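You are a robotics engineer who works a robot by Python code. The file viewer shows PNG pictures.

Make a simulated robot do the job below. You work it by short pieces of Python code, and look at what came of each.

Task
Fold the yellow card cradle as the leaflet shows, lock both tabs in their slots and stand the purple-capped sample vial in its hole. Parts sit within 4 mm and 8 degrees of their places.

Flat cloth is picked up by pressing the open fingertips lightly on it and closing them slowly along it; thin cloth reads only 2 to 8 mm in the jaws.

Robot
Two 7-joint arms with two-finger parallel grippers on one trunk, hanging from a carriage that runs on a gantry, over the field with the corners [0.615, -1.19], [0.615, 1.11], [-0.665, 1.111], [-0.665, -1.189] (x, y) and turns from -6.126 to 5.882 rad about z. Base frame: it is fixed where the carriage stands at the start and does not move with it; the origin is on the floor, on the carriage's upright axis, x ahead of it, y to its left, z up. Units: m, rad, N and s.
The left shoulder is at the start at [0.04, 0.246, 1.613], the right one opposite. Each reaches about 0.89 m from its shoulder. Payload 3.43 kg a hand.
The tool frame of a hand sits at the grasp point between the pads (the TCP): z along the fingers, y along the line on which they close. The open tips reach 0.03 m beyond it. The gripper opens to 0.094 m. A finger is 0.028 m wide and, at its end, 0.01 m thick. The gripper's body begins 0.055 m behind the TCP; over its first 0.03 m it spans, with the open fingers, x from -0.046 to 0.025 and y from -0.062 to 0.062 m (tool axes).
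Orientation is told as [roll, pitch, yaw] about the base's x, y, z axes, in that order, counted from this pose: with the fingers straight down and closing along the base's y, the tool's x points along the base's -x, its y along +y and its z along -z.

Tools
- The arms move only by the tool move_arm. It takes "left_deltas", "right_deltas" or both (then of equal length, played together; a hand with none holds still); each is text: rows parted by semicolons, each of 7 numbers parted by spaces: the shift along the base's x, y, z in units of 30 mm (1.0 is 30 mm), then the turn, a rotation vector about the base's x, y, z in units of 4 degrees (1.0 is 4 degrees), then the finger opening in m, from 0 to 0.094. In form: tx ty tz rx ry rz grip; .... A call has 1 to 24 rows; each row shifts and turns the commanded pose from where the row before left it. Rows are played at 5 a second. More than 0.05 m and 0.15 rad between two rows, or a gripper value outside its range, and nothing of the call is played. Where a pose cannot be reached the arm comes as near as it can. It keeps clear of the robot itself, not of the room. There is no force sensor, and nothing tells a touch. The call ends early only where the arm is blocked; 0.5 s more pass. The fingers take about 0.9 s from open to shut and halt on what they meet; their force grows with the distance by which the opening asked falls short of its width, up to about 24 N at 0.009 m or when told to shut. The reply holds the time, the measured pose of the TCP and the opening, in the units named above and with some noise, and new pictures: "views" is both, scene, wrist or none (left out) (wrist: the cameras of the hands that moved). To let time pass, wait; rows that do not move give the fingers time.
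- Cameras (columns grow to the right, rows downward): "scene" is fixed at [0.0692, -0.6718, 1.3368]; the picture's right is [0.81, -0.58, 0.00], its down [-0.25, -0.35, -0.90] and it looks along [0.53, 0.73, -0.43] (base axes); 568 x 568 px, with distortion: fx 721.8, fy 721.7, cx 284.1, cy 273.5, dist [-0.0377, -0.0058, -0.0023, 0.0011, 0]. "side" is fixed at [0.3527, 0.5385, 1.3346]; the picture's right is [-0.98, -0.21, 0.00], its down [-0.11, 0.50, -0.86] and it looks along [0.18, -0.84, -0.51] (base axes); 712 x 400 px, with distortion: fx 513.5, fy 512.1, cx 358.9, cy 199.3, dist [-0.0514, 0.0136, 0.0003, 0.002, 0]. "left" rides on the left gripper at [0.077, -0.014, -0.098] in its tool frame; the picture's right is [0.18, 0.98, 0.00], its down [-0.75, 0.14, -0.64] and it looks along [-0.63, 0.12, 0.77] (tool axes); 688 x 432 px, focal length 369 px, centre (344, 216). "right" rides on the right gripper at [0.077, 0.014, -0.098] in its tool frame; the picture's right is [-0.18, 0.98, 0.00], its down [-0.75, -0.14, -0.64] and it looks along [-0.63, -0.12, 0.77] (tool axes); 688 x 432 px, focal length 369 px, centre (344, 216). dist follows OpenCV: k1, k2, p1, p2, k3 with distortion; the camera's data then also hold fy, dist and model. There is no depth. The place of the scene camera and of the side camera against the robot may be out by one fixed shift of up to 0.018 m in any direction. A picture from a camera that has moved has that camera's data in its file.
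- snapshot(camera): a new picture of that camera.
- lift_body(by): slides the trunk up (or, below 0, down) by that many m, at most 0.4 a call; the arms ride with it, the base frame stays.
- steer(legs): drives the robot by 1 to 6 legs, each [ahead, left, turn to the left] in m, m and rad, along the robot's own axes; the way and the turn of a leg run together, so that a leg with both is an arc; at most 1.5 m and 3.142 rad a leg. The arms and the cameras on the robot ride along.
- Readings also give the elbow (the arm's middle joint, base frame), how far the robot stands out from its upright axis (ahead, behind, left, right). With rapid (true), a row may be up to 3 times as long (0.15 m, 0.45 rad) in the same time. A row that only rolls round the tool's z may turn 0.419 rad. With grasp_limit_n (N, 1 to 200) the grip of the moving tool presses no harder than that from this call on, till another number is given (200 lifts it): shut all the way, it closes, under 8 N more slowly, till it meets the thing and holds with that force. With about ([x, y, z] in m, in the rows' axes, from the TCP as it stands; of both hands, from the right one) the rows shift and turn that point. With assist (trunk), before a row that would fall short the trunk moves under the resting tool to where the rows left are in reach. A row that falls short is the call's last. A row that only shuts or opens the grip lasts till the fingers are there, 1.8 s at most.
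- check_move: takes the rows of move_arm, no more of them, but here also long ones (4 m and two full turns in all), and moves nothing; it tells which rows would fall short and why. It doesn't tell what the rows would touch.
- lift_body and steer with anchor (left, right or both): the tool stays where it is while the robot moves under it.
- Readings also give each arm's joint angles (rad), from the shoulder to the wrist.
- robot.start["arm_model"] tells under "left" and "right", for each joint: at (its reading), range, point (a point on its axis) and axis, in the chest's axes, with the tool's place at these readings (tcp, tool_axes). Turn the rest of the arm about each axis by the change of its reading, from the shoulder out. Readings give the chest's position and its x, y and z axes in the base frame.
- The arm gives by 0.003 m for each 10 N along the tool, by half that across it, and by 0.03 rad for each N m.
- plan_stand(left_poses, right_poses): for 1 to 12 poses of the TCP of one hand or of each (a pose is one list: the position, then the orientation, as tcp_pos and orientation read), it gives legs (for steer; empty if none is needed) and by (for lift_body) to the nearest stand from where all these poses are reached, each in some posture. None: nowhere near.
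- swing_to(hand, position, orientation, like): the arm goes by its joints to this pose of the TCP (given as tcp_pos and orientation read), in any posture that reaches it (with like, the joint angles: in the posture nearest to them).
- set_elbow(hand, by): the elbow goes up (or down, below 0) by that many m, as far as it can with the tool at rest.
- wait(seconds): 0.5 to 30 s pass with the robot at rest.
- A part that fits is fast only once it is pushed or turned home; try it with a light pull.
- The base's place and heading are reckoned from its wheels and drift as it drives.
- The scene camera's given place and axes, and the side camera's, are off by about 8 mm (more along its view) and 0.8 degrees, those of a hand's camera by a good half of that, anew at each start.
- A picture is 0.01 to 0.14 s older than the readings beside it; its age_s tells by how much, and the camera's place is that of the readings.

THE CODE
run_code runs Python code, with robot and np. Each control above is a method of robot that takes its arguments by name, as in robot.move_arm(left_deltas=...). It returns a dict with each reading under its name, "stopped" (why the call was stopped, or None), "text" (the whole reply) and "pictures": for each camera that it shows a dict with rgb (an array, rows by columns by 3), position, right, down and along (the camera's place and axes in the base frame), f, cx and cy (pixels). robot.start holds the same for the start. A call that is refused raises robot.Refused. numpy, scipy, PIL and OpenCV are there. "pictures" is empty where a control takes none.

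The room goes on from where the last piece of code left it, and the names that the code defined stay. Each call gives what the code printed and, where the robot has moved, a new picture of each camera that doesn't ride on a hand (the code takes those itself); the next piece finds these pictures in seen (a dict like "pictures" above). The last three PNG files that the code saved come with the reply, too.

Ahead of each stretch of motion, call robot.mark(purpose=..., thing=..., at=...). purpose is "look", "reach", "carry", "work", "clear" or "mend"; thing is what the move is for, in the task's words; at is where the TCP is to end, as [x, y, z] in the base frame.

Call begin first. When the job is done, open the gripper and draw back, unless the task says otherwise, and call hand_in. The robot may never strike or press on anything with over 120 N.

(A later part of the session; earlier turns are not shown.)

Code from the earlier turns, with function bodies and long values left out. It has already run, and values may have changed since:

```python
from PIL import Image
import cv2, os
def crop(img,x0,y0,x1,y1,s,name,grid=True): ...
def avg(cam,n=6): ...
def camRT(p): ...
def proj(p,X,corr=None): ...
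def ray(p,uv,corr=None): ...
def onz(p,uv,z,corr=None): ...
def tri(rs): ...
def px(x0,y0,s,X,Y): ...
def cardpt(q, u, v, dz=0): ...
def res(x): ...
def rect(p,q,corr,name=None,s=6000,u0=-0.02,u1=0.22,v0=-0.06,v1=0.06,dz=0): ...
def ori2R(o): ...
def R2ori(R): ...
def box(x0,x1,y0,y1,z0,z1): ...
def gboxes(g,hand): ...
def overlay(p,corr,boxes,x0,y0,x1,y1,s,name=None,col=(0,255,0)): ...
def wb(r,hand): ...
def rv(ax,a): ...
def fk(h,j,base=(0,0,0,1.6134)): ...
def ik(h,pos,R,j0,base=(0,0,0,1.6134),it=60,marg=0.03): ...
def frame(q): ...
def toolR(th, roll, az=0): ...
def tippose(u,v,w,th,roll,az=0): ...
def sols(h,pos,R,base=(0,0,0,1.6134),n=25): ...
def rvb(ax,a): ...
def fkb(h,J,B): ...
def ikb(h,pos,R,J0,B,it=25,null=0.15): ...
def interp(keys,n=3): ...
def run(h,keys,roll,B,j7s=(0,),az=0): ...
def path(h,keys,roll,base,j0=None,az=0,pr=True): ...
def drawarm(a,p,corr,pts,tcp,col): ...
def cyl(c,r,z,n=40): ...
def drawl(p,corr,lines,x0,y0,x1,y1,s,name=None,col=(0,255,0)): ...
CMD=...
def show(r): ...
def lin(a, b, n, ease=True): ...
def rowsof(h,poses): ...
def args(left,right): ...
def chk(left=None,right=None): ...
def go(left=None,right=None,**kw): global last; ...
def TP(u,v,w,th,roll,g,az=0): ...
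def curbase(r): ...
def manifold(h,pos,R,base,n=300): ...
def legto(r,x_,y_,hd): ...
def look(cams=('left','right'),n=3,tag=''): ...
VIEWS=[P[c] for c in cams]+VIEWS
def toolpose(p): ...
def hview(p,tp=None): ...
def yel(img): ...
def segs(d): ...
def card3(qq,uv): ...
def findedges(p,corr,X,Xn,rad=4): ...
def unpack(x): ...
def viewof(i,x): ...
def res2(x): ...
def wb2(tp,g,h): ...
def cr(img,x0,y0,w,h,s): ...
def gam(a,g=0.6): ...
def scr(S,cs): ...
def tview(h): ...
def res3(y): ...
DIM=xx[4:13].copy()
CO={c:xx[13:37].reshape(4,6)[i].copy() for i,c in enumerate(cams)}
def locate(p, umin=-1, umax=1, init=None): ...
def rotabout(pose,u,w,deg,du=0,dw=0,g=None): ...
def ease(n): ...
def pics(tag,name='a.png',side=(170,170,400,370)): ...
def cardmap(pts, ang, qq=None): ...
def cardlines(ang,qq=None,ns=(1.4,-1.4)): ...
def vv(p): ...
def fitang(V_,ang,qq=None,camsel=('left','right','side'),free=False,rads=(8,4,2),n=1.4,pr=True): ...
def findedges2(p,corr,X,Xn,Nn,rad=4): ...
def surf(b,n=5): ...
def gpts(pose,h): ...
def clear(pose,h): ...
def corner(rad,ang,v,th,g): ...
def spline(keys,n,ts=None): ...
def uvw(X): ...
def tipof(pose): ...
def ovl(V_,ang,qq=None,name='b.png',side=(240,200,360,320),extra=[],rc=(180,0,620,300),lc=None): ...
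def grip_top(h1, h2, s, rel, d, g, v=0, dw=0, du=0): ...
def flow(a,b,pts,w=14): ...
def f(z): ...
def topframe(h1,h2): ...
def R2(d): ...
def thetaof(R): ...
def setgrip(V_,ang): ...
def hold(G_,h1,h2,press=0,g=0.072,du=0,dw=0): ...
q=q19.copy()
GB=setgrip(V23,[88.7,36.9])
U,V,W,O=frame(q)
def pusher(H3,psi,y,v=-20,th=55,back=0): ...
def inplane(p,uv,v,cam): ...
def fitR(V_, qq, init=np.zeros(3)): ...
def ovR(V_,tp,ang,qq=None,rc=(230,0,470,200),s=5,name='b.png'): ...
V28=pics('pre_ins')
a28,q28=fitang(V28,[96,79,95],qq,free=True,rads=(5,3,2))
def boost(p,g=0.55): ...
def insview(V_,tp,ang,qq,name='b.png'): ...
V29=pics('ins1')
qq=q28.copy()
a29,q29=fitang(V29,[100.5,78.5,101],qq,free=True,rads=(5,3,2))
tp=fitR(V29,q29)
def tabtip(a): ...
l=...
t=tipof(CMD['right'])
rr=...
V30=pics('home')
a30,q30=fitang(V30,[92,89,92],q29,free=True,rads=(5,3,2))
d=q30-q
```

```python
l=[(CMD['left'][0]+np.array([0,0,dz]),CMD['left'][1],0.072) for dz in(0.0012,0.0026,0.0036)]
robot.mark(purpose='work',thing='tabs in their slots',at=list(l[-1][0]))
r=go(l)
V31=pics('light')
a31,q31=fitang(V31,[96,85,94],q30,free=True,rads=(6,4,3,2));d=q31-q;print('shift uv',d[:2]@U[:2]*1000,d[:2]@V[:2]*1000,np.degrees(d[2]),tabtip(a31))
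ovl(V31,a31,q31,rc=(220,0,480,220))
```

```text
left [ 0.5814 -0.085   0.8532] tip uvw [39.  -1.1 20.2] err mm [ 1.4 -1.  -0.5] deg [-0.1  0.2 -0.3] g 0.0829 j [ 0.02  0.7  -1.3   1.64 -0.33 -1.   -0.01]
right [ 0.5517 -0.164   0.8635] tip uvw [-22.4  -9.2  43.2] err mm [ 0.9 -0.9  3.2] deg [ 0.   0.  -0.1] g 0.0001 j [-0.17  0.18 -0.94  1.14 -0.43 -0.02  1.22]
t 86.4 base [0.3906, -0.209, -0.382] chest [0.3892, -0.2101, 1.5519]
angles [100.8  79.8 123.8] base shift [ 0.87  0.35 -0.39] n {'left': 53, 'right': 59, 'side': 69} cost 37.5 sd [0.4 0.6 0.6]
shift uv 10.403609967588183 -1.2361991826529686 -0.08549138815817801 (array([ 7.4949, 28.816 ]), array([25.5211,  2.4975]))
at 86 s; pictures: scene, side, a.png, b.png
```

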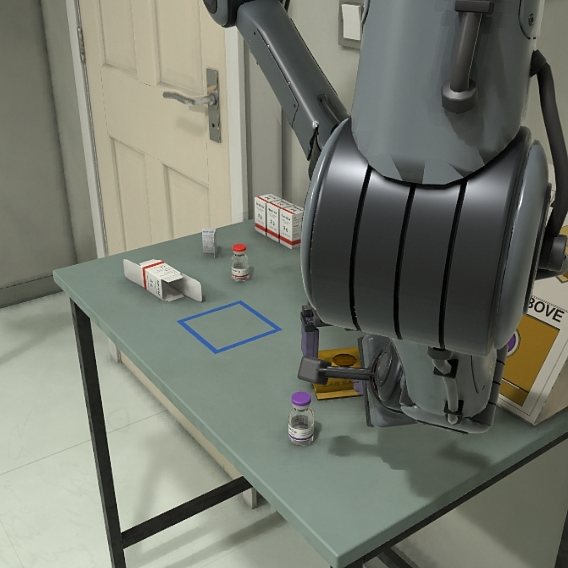

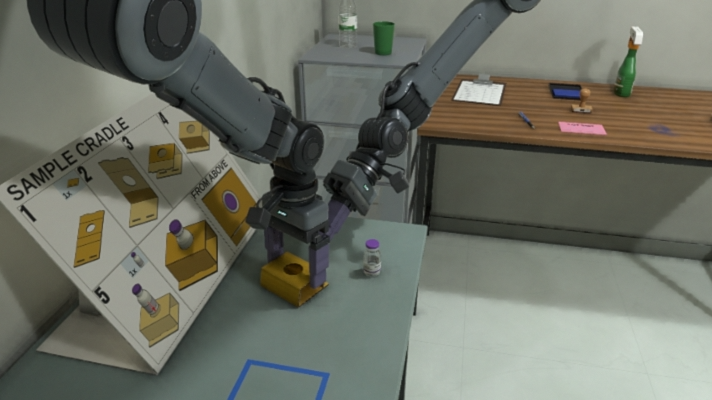

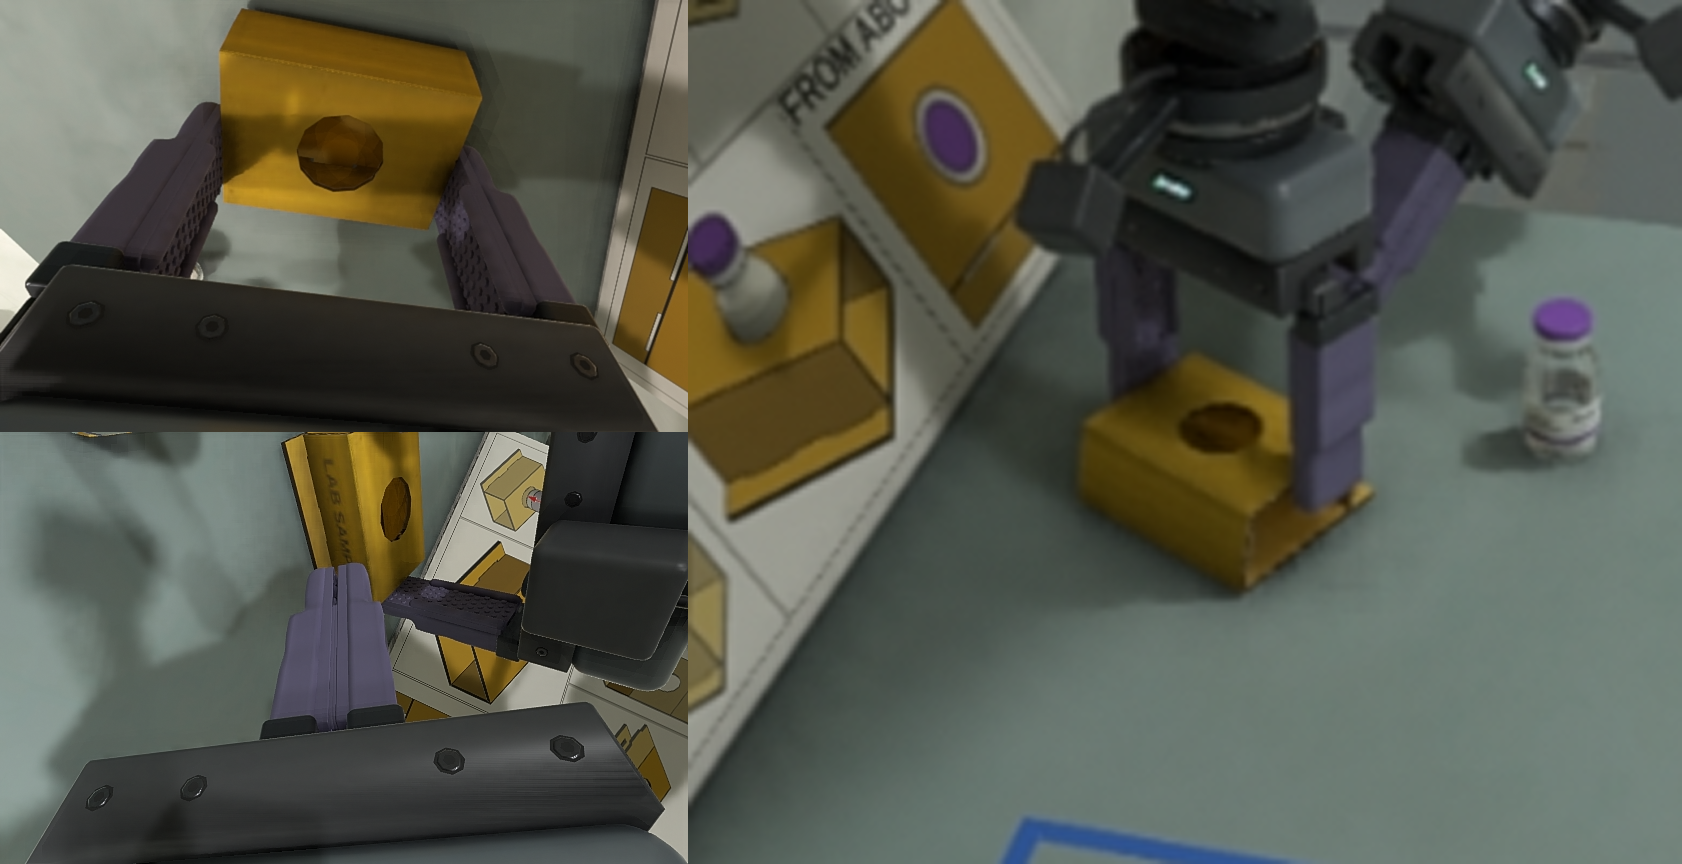

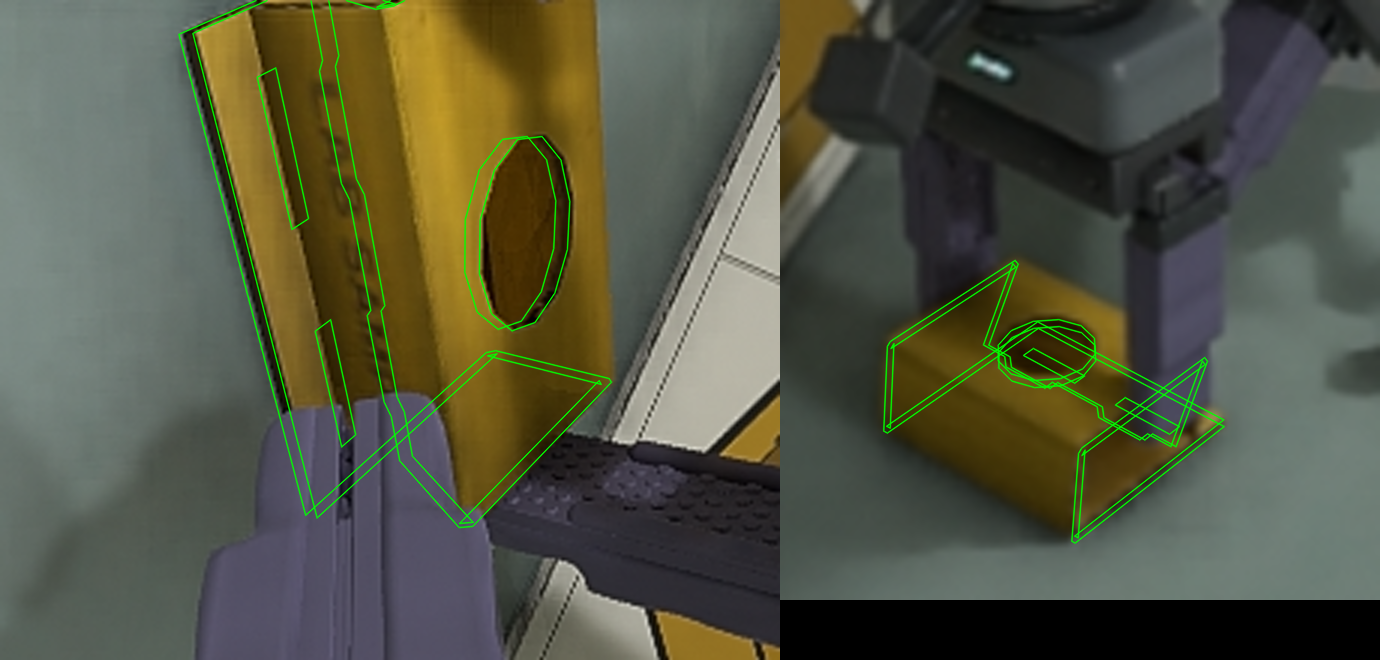

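```python
import inspect
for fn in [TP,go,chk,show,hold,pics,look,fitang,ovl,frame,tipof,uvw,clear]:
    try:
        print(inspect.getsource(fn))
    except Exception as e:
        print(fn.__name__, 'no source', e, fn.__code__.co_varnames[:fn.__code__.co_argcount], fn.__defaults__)
print(q,q31,q30,a30,a31)
V=pics('s32')
print(type(V), V.keys() if hasattr(V,'keys') else len(V))
```

```text
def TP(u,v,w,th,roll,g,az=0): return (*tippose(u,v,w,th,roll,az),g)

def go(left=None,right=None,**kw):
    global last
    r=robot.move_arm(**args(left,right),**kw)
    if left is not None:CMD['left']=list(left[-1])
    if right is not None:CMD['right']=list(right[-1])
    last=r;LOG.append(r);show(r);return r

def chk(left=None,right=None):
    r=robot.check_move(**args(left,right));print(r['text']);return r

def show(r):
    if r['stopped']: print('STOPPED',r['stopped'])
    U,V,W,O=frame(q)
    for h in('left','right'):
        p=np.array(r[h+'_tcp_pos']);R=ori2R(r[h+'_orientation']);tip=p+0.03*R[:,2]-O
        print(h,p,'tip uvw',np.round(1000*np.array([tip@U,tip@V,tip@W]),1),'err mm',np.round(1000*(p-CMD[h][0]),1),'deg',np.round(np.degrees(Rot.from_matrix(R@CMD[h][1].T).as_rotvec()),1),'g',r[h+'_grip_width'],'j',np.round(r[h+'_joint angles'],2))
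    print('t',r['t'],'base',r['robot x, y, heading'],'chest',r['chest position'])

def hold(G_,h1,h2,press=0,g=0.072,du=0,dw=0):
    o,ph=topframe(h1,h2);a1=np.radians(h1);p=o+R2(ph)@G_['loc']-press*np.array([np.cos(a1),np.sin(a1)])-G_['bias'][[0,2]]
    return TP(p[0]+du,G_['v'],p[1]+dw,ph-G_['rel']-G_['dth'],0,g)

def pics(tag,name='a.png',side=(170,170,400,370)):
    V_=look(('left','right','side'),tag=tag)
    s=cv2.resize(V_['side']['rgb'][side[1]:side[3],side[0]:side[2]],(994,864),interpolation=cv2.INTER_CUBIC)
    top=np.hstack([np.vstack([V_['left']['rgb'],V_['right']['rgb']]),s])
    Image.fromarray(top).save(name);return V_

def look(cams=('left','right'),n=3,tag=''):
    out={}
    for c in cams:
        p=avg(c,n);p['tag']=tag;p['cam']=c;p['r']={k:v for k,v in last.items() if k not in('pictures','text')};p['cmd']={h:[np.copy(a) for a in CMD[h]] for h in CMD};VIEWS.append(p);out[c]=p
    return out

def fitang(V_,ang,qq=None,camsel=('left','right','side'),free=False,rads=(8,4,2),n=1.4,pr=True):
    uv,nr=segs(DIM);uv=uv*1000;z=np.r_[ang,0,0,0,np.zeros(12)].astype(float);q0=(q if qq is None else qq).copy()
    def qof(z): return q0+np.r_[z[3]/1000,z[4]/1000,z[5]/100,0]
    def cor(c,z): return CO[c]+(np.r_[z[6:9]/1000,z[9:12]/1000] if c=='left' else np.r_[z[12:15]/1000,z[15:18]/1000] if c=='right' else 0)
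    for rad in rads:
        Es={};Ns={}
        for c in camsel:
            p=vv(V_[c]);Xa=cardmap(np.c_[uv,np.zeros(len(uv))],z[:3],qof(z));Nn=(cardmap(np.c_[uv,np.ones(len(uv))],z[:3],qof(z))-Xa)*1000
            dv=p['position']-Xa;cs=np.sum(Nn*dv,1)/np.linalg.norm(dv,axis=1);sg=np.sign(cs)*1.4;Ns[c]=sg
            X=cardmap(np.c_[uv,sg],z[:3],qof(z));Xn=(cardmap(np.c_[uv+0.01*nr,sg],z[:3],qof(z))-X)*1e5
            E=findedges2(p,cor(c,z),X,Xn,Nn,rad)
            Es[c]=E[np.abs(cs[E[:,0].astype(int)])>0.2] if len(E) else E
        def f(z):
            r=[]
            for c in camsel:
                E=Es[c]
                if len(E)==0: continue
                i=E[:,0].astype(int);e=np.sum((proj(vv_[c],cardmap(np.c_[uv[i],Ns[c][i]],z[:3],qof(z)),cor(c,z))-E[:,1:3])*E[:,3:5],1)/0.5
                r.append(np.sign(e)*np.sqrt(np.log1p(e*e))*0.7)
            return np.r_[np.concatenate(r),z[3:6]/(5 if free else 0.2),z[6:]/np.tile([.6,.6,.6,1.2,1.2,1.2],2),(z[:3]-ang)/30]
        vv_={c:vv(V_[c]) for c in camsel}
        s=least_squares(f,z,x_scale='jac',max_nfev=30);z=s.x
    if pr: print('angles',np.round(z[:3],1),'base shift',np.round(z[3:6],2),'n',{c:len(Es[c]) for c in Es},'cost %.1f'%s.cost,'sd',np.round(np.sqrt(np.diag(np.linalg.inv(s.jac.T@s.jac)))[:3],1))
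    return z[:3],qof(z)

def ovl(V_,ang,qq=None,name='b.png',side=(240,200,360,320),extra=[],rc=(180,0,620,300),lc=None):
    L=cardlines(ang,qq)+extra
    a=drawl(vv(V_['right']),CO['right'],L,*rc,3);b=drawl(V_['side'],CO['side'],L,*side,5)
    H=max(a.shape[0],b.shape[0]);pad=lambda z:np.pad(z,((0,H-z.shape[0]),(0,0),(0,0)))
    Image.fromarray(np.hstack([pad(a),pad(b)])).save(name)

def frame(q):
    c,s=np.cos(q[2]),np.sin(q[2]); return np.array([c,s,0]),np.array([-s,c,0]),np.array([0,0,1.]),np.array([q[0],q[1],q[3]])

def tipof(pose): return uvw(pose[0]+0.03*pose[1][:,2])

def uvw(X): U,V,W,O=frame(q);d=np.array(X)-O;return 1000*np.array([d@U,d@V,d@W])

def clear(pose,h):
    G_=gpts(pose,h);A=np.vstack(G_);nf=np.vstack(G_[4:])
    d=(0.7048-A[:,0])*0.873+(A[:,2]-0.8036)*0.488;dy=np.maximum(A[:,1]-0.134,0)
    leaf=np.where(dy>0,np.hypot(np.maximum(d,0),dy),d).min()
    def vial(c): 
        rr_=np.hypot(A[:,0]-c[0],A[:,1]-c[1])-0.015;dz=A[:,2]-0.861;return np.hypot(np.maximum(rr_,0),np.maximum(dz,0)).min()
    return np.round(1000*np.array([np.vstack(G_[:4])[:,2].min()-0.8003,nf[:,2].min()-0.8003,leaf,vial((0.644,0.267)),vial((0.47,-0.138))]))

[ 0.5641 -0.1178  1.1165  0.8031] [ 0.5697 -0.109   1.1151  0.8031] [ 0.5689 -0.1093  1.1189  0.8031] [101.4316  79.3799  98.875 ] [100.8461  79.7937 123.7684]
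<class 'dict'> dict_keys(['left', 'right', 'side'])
at 86 s; pictures: a.png
```

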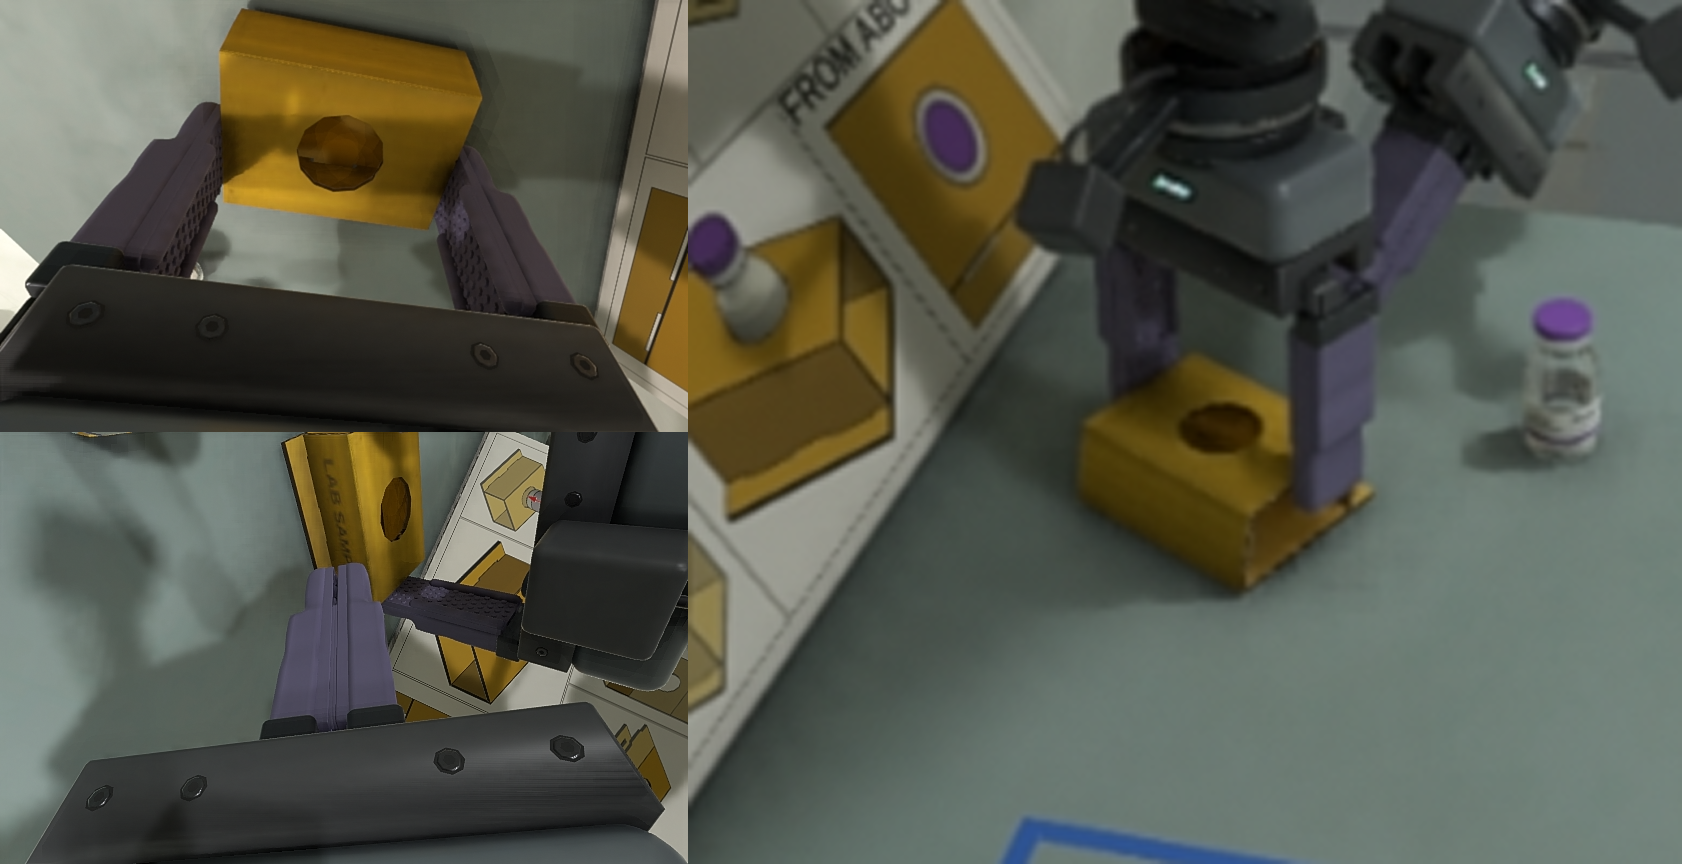

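```python
a32,q32=fitang(V,np.array([101,79.5,99.]),q31,free=True,rads=(4,3,2))
print(q32, uvw([q32[0],q32[1],q32[3]]))
ovl(V,a32,q32,name='b.png',side=(250,240,340,320),rc=(220,0,480,200))
s=V['side']['rgb'][240:320,250:340]
Image.fromarray(cv2.resize(gam(s,0.7) if 'gam' in globals() else s,(1080,960),interpolation=cv2.INTER_CUBIC)).save('c.png')
print(DIM)
```

```text
angles [101.   79.6 108.1] base shift [ 0.06 -0.02  0.23] n {'left': 54, 'right': 58, 'side': 68} cost 36.4 sd [0.4 0.7 5.6]
[ 0.5698 -0.109   1.1173  0.8031] [10.4171 -1.2981  0.    ]
[ 83.5212 185.3807 188.3323  11.2735  16.0096   9.1102  32.6917 128.5217  15.3742]
at 86 s; pictures: b.png, c.png
```

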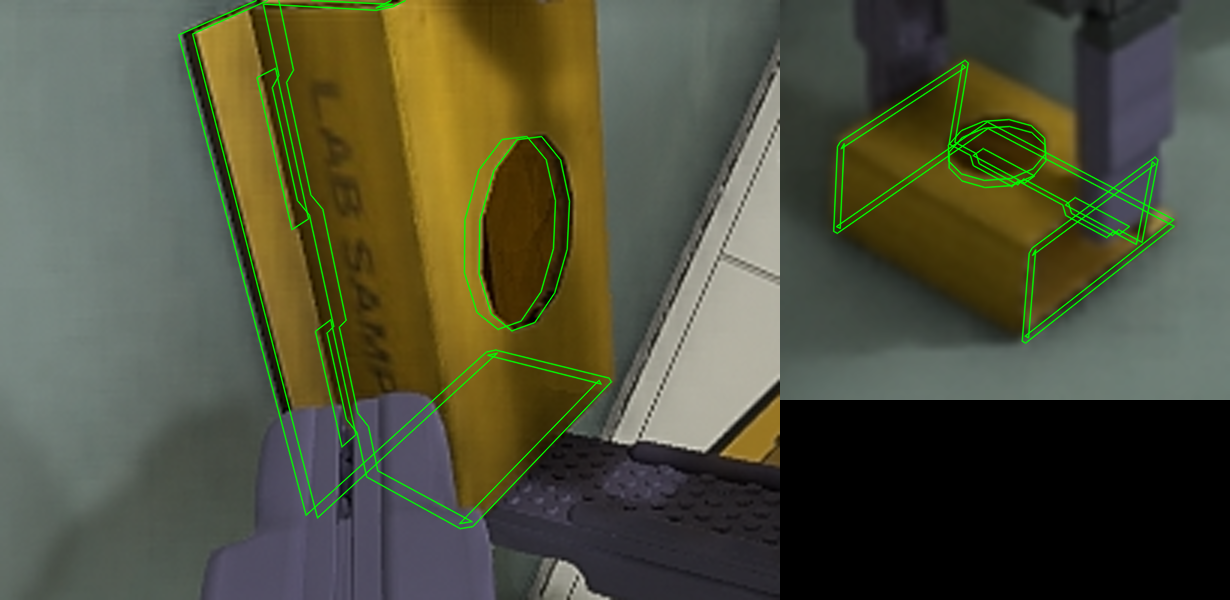

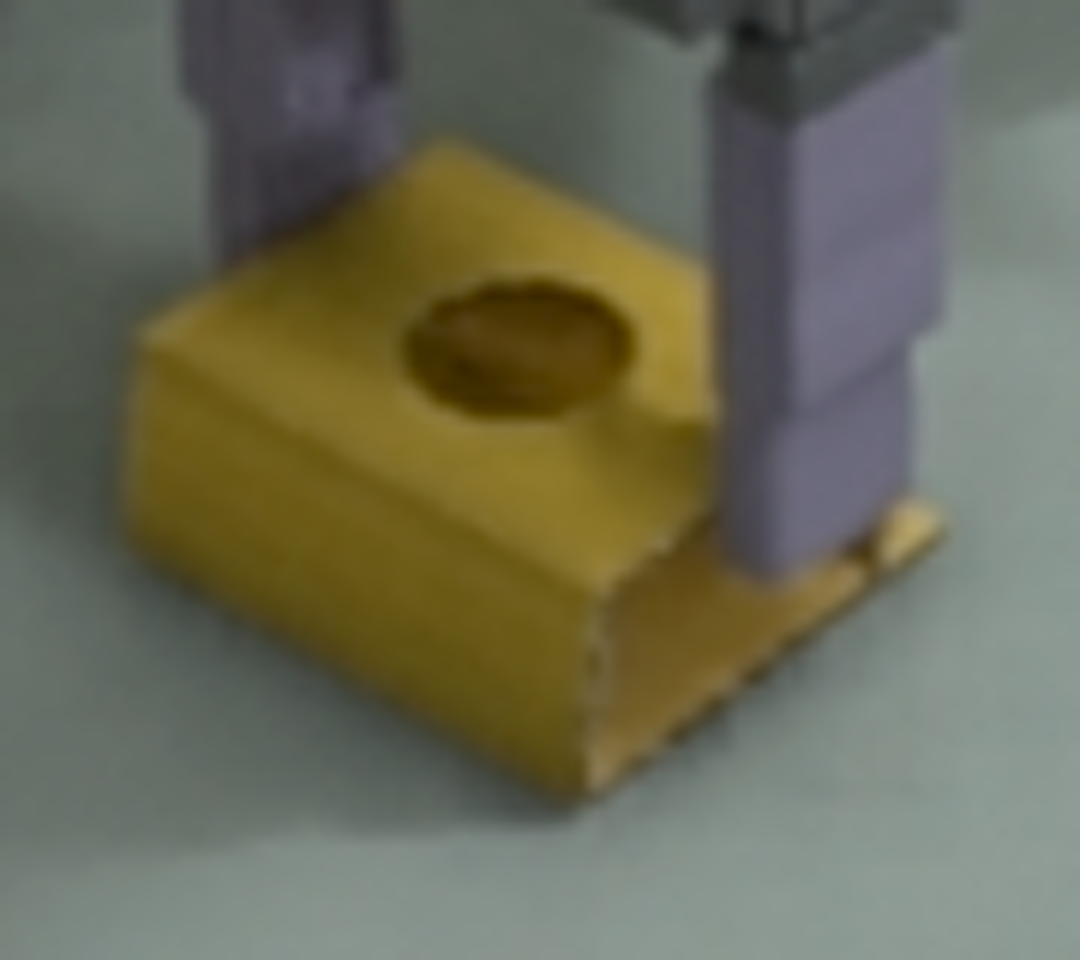

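```python
V32=V
L0=CMD['left']; tgt=[L0[0]+np.array([0,0,0.002]),L0[1],L0[2]]
robot.mark(purpose='work',thing='yellow card cradle (light pull to try the tabs)',at=list(tgt[0]))
r=go(left=lin(L0,tgt,2))
V33=pics('s33')
a33,q33=fitang(V33,np.array([101,79.5,99.]),q32,free=True,rads=(4,3,2))
A=np.hstack([cv2.resize(gam(x['right']['rgb'][0:200,240:460],0.8),None,fx=4,fy=4,interpolation=cv2.INTER_CUBIC) for x in (V32,V33)])
Image.fromarray(A).save('b.png')
A=np.hstack([cv2.resize(gam(x['side']['rgb'][240:320,250:340],0.8),None,fx=10,fy=10,interpolation=cv2.INTER_CUBIC) for x in (V32,V33)])
Image.fromarray(A).save('c.png')
```

```text
left [ 0.5825 -0.0838  0.8562] tip uvw [40.5 -1.6 23.2] err mm [2.5 0.2 0.5] deg [-0.1  0.2 -0.3] g 0.0829 j [ 0.02  0.7  -1.3   1.65 -0.34 -1.   -0.01]
right [ 0.5516 -0.1641  0.8634] tip uvw [-22.5  -9.1  43.1] err mm [ 0.8 -1.   3.1] deg [ 0.   0.  -0.1] g 0.0001 j [-0.17  0.18 -0.94  1.14 -0.43 -0.02  1.22]
t 87.5 base [0.3906, -0.209, -0.382] chest [0.3892, -0.2101, 1.5519]
angles [103.2  74.6 107.5] base shift [ 0.89  1.07 -0.66] n {'left': 51, 'right': 53, 'side': 70} cost 62.0 sd [0.6 0.9 6.5]
at 88 s; pictures: scene, side, a.png, b.png, c.png
```

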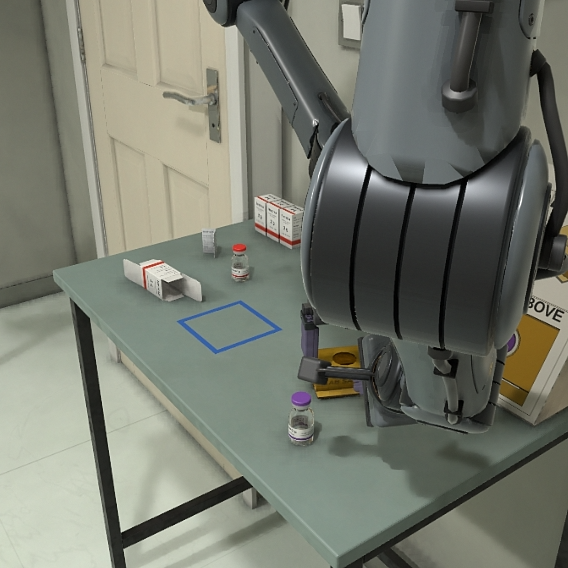

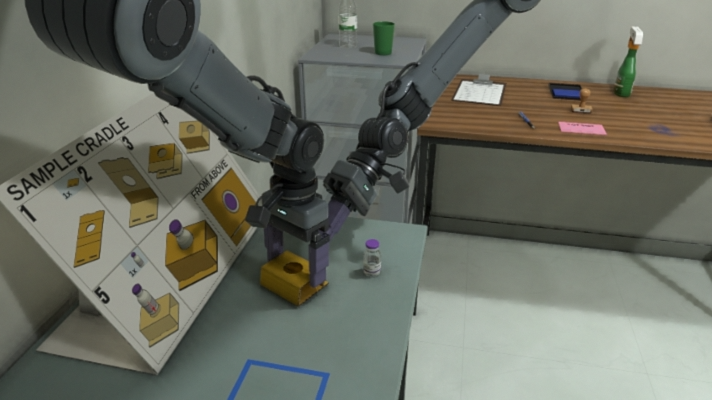

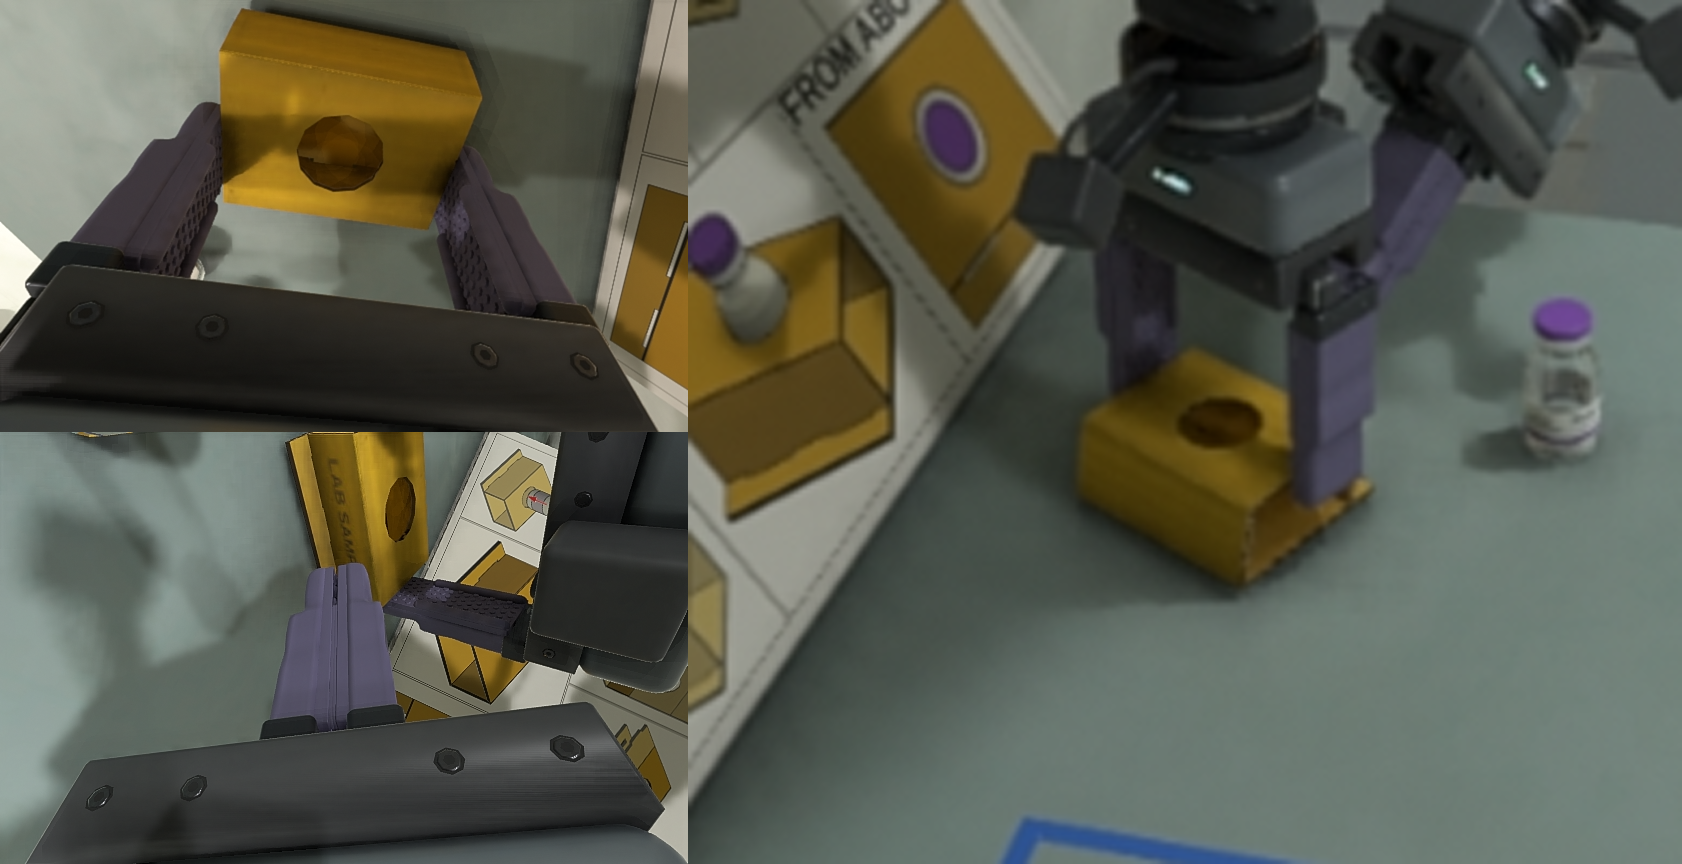

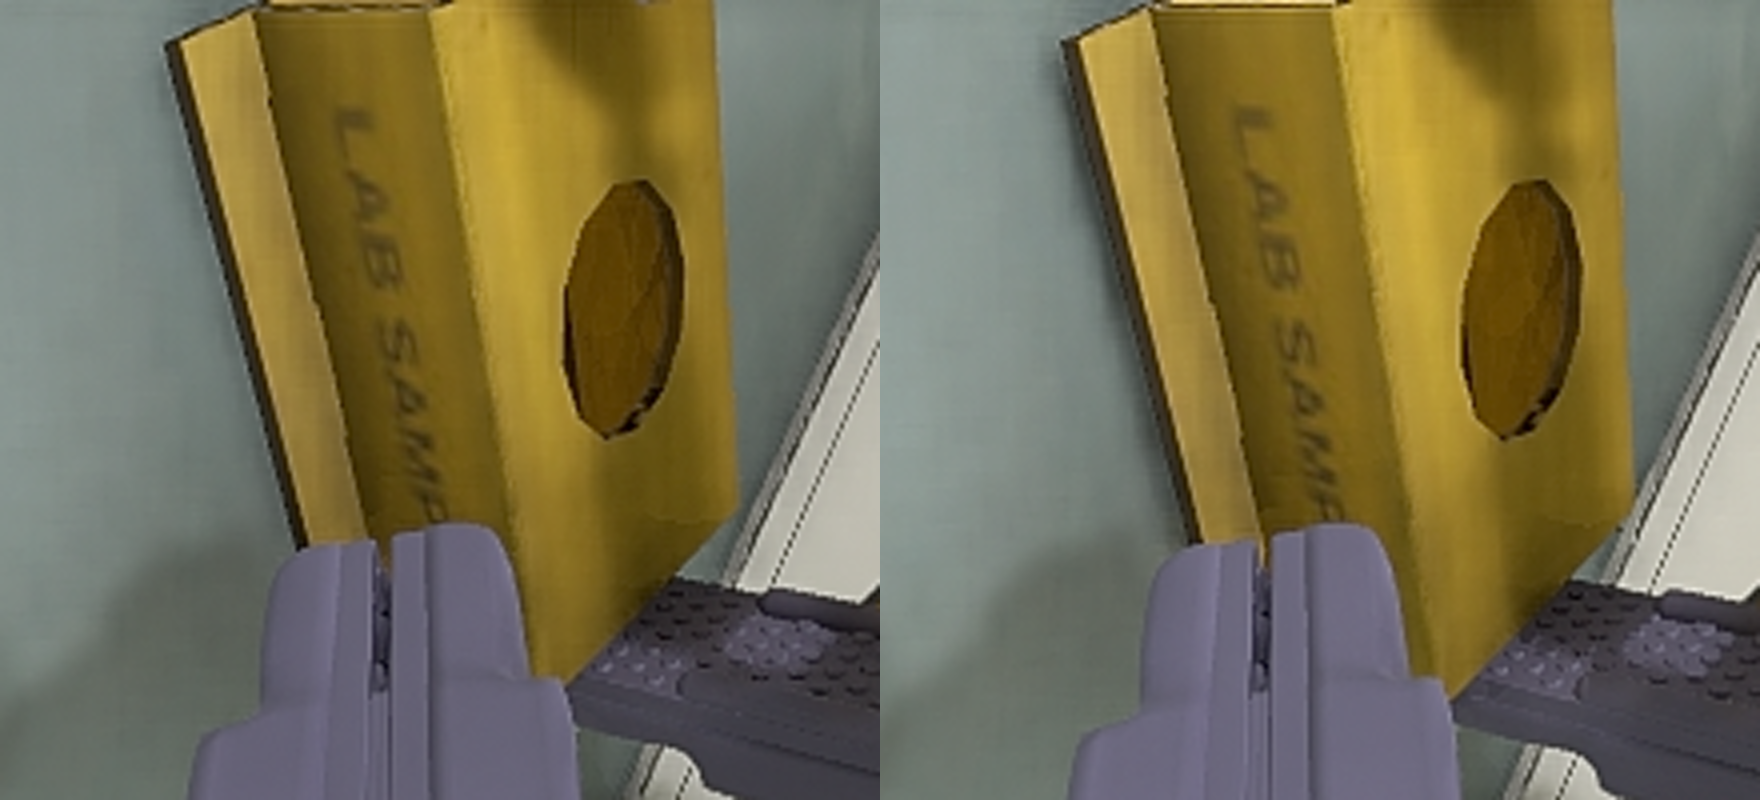

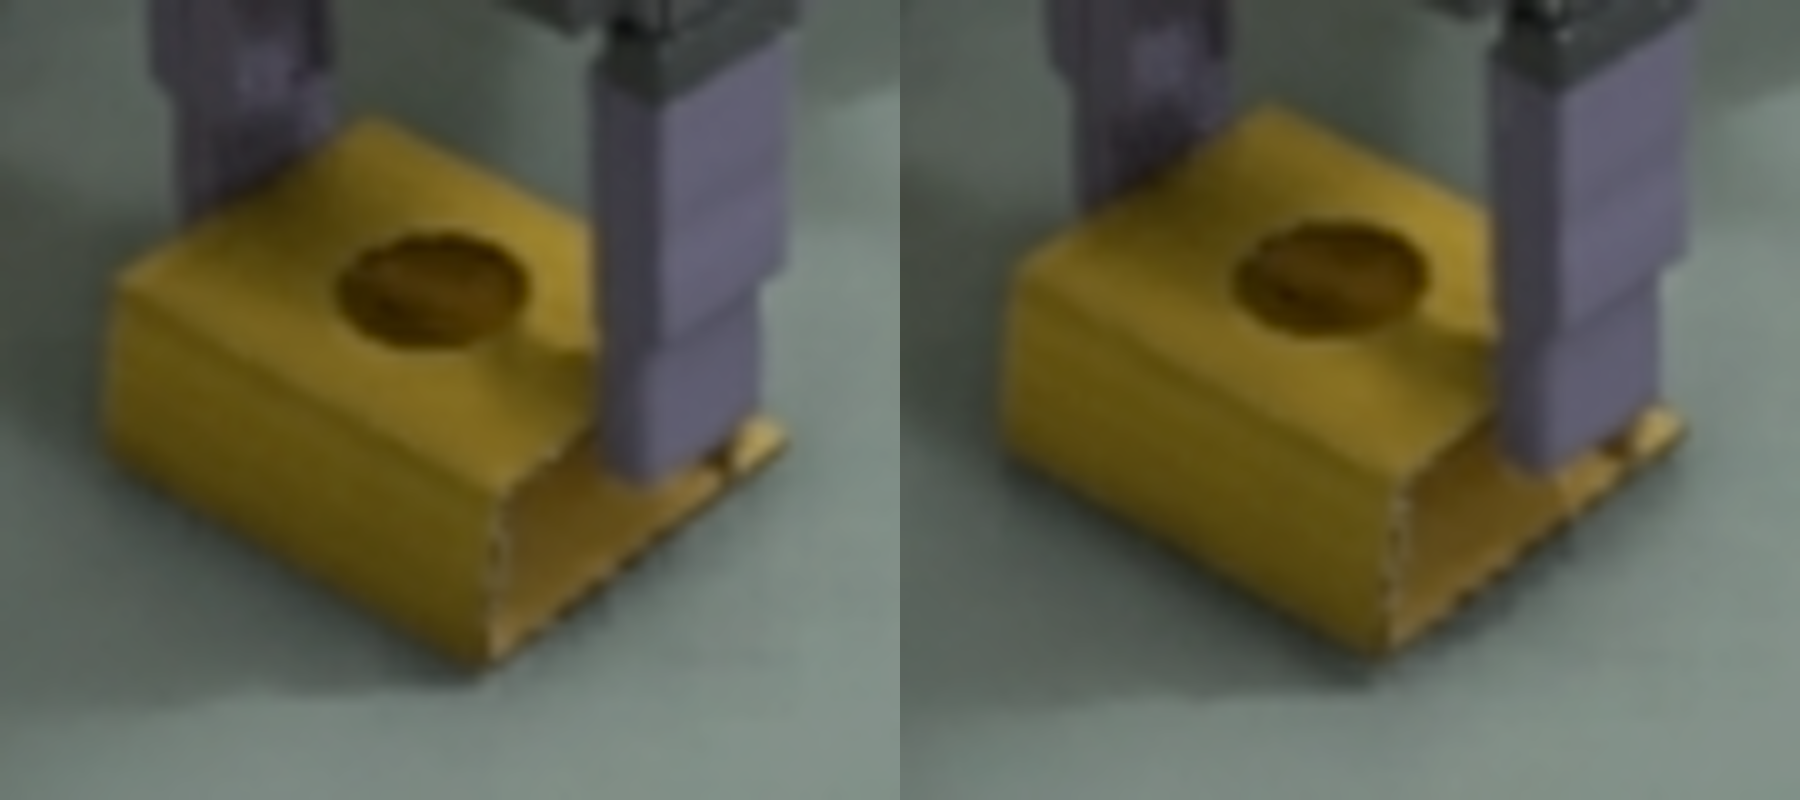

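```python
import re
for k in sorted([k for k in globals() if re.fullmatch(r'a\d+[a-z]?',k)],key=lambda s:int(re.findall(r'\d+',s)[0])):
    v=globals()[k]
    if isinstance(v,np.ndarray) and v.shape==(3,):
        qq=globals().get('q'+k[1:])
        print(k,np.round(v,1), None if not isinstance(qq,np.ndarray) or qq.shape!=(4,) else np.round(uvw([qq[0],qq[1],qq[3]]),1))
tags=[]
for p in VIEWS:
    if p['cam']=='side' and p['tag'] not in tags:
        tags.append(p['tag'])
        L=p['cmd']['left'];R_=p['cmd']['right']
        print(p['tag'],p['r']['t'],'L',np.round(tipof(L),1),round(float(thetaof(L[1])),1),round(float(L[2]),3),'R',np.round(tipof(R_),1),round(float(thetaof(R_[1])),1))
```

```text
a9 [12.3 -0.4 -0.6] None
a10 [12.5 -0.4 -0.7] None
a11 [28.5 14.2 -1.8] None
a12 [28.8 14.3 -2.3] None
a13 [118.1  11.1  -4. ] [-12.5  -1.7   0. ]
a14 [80.6  2.   0.9] [-11.7  -1.7   0. ]
a15 [77.6  2.7 -0.1] [-11.5  -1.8   0. ]
a16 [78.6  1.6  0.2] [-11.1  -1.2   0. ]
a17 [131.5  17.7  -8. ] [-10.7  -1.4   0. ]
a18 [125.4  21.1   8.4] [-5.6 -1.6  0. ]
a19 [125.4  21.8  -4.1] [-6.  -1.9  0. ]
a20 [125.4  22.8  -8. ] [-4.1 -1.2  0. ]
a21 [91.8 65.3 -5.7] [-3.  -1.6  0. ]
a22 [89.  36.5 -2.5] [-2.9 -1.4  0. ]
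a23 [88.3 37.3 -2.7] [-3.2  0.7  0. ]
a25 [89.6 73.1 -1.5] [0. 0. 0.]
a26 [93.4 70.5 72.4] [ 1.5 -0.3  0. ]
a28 [ 98.5  75.5 103.8] [3.6 0.  0. ]
a29 [100.2  79.6 102.5] [4.9 0.6 0. ]
a30 [101.4  79.4  98.9] [ 9.7 -0.6  0. ]
a31 [100.8  79.8 123.8] [10.4 -1.2  0. ]
a32 [101.   79.6 108.1] [10.4 -1.3  0. ]
a33 [103.2  74.6 107.5] [11.8 -1.6  0. ]
Traceback (most recent call last):
  File "code61", line 11, in <module>
    L=p['cmd']['left'];R_=p['cmd']['right']
      ~^^^^^^^
KeyError: 'cmd'
at 88 s; pictures: none, as the robot has not moved
```

```python
tags=[]
for p in VIEWS:
    if p.get('cam')=='side' and p['tag'] not in tags and 'cmd' in p:
        tags.append(p['tag'])
        L=p['cmd']['left'];R_=p['cmd']['right']
        print(p['tag'],p['r']['t'],'L',np.round(tipof(L),1),round(float(thetaof(L[1])),1),round(float(L[2]),3),'R',np.round(tipof(R_),1),round(float(thetaof(R_[1])),1))
def getV(tag): return {p['cam']:p for p in VIEWS if p.get('tag')==tag}
T=[t for t in tags if t.startswith('s')][-8:]
ims=[]
for t in T:
    x=getV(t)
    im=cv2.resize(gam(x['side']['rgb'][235:315,255:345],0.8),None,fx=5,fy=5,interpolation=cv2.INTER_CUBIC)
    cv2.putText(im,t,(5,25),0,0.8,(255,255,255),2);ims.append(im)
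Image.fromarray(np.vstack([np.hstack(ims[:4]),np.hstack(ims[4:])])).save('b.png')
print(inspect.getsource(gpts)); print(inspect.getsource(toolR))
```

```text
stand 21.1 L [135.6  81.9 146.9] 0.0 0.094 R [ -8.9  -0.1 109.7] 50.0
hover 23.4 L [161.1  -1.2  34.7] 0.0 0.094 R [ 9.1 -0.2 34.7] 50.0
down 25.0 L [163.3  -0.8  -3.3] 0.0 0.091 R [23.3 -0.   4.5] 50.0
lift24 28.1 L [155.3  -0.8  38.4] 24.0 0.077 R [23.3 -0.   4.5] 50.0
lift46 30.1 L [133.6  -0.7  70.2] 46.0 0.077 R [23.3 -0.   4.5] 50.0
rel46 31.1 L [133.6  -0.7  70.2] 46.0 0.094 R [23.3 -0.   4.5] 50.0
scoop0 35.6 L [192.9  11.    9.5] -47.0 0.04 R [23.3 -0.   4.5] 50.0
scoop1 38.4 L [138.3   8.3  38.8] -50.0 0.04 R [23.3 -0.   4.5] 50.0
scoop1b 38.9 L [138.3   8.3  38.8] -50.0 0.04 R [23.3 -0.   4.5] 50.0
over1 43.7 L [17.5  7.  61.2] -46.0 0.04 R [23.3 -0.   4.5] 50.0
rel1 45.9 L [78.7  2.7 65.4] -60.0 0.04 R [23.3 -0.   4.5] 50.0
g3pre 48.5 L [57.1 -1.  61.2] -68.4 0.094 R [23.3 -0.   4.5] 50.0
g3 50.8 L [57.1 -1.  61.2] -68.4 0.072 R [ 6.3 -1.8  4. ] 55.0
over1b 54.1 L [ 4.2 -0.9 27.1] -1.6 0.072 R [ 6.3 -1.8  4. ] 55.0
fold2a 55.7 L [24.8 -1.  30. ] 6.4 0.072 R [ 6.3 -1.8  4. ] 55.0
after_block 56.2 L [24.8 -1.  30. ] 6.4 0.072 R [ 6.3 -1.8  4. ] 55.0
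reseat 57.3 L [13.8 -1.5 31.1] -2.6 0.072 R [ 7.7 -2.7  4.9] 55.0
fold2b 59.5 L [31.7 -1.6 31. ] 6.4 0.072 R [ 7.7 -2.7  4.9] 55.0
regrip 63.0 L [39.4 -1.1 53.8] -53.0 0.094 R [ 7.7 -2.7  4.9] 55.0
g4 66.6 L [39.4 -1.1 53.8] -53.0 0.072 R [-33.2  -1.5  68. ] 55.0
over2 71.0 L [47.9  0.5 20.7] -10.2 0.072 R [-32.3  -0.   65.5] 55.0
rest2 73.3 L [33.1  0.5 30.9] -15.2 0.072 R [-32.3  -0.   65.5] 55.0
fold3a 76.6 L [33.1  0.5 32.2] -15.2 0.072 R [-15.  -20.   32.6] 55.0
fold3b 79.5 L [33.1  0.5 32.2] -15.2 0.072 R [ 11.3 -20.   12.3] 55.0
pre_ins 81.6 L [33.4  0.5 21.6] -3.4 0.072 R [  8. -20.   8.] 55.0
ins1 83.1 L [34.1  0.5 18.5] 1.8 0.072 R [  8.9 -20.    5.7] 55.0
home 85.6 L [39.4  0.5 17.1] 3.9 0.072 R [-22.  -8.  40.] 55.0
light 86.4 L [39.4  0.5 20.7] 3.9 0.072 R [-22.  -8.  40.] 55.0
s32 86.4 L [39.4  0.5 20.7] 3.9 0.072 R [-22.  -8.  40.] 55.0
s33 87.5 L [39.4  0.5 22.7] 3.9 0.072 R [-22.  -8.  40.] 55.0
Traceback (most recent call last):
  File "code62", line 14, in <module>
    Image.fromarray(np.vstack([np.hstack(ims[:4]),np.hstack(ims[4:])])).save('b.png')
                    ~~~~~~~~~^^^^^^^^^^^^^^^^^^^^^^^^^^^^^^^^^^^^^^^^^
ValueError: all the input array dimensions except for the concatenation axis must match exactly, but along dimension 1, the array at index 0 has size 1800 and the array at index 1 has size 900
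at 88 s; pictures: none, as the robot has not moved
```

```python
T=['rest2','fold3a','fold3b','pre_ins','ins1','home','light','s33']
ims=[];ims2=[]
for t in T:
    x=getV(t)
    im=cv2.resize(gam(x['side']['rgb'][235:315,255:345],0.8),None,fx=5,fy=5,interpolation=cv2.INTER_CUBIC)
    cv2.putText(im,t,(5,25),0,0.8,(255,255,255),2);ims.append(im)
    im=cv2.resize(gam(x['left']['rgb'][0:250,200:500],0.8),None,fx=1.5,fy=1.5,interpolation=cv2.INTER_CUBIC)
    cv2.putText(im,t,(5,25),0,0.8,(255,255,255),2);ims2.append(im)
Image.fromarray(np.vstack([np.hstack(ims[:4]),np.hstack(ims[4:])])).save('b.png')
Image.fromarray(np.vstack([np.hstack(ims2[:4]),np.hstack(ims2[4:])])).save('c.png')
```

```text
at 88 s; pictures: b.png, c.png
```

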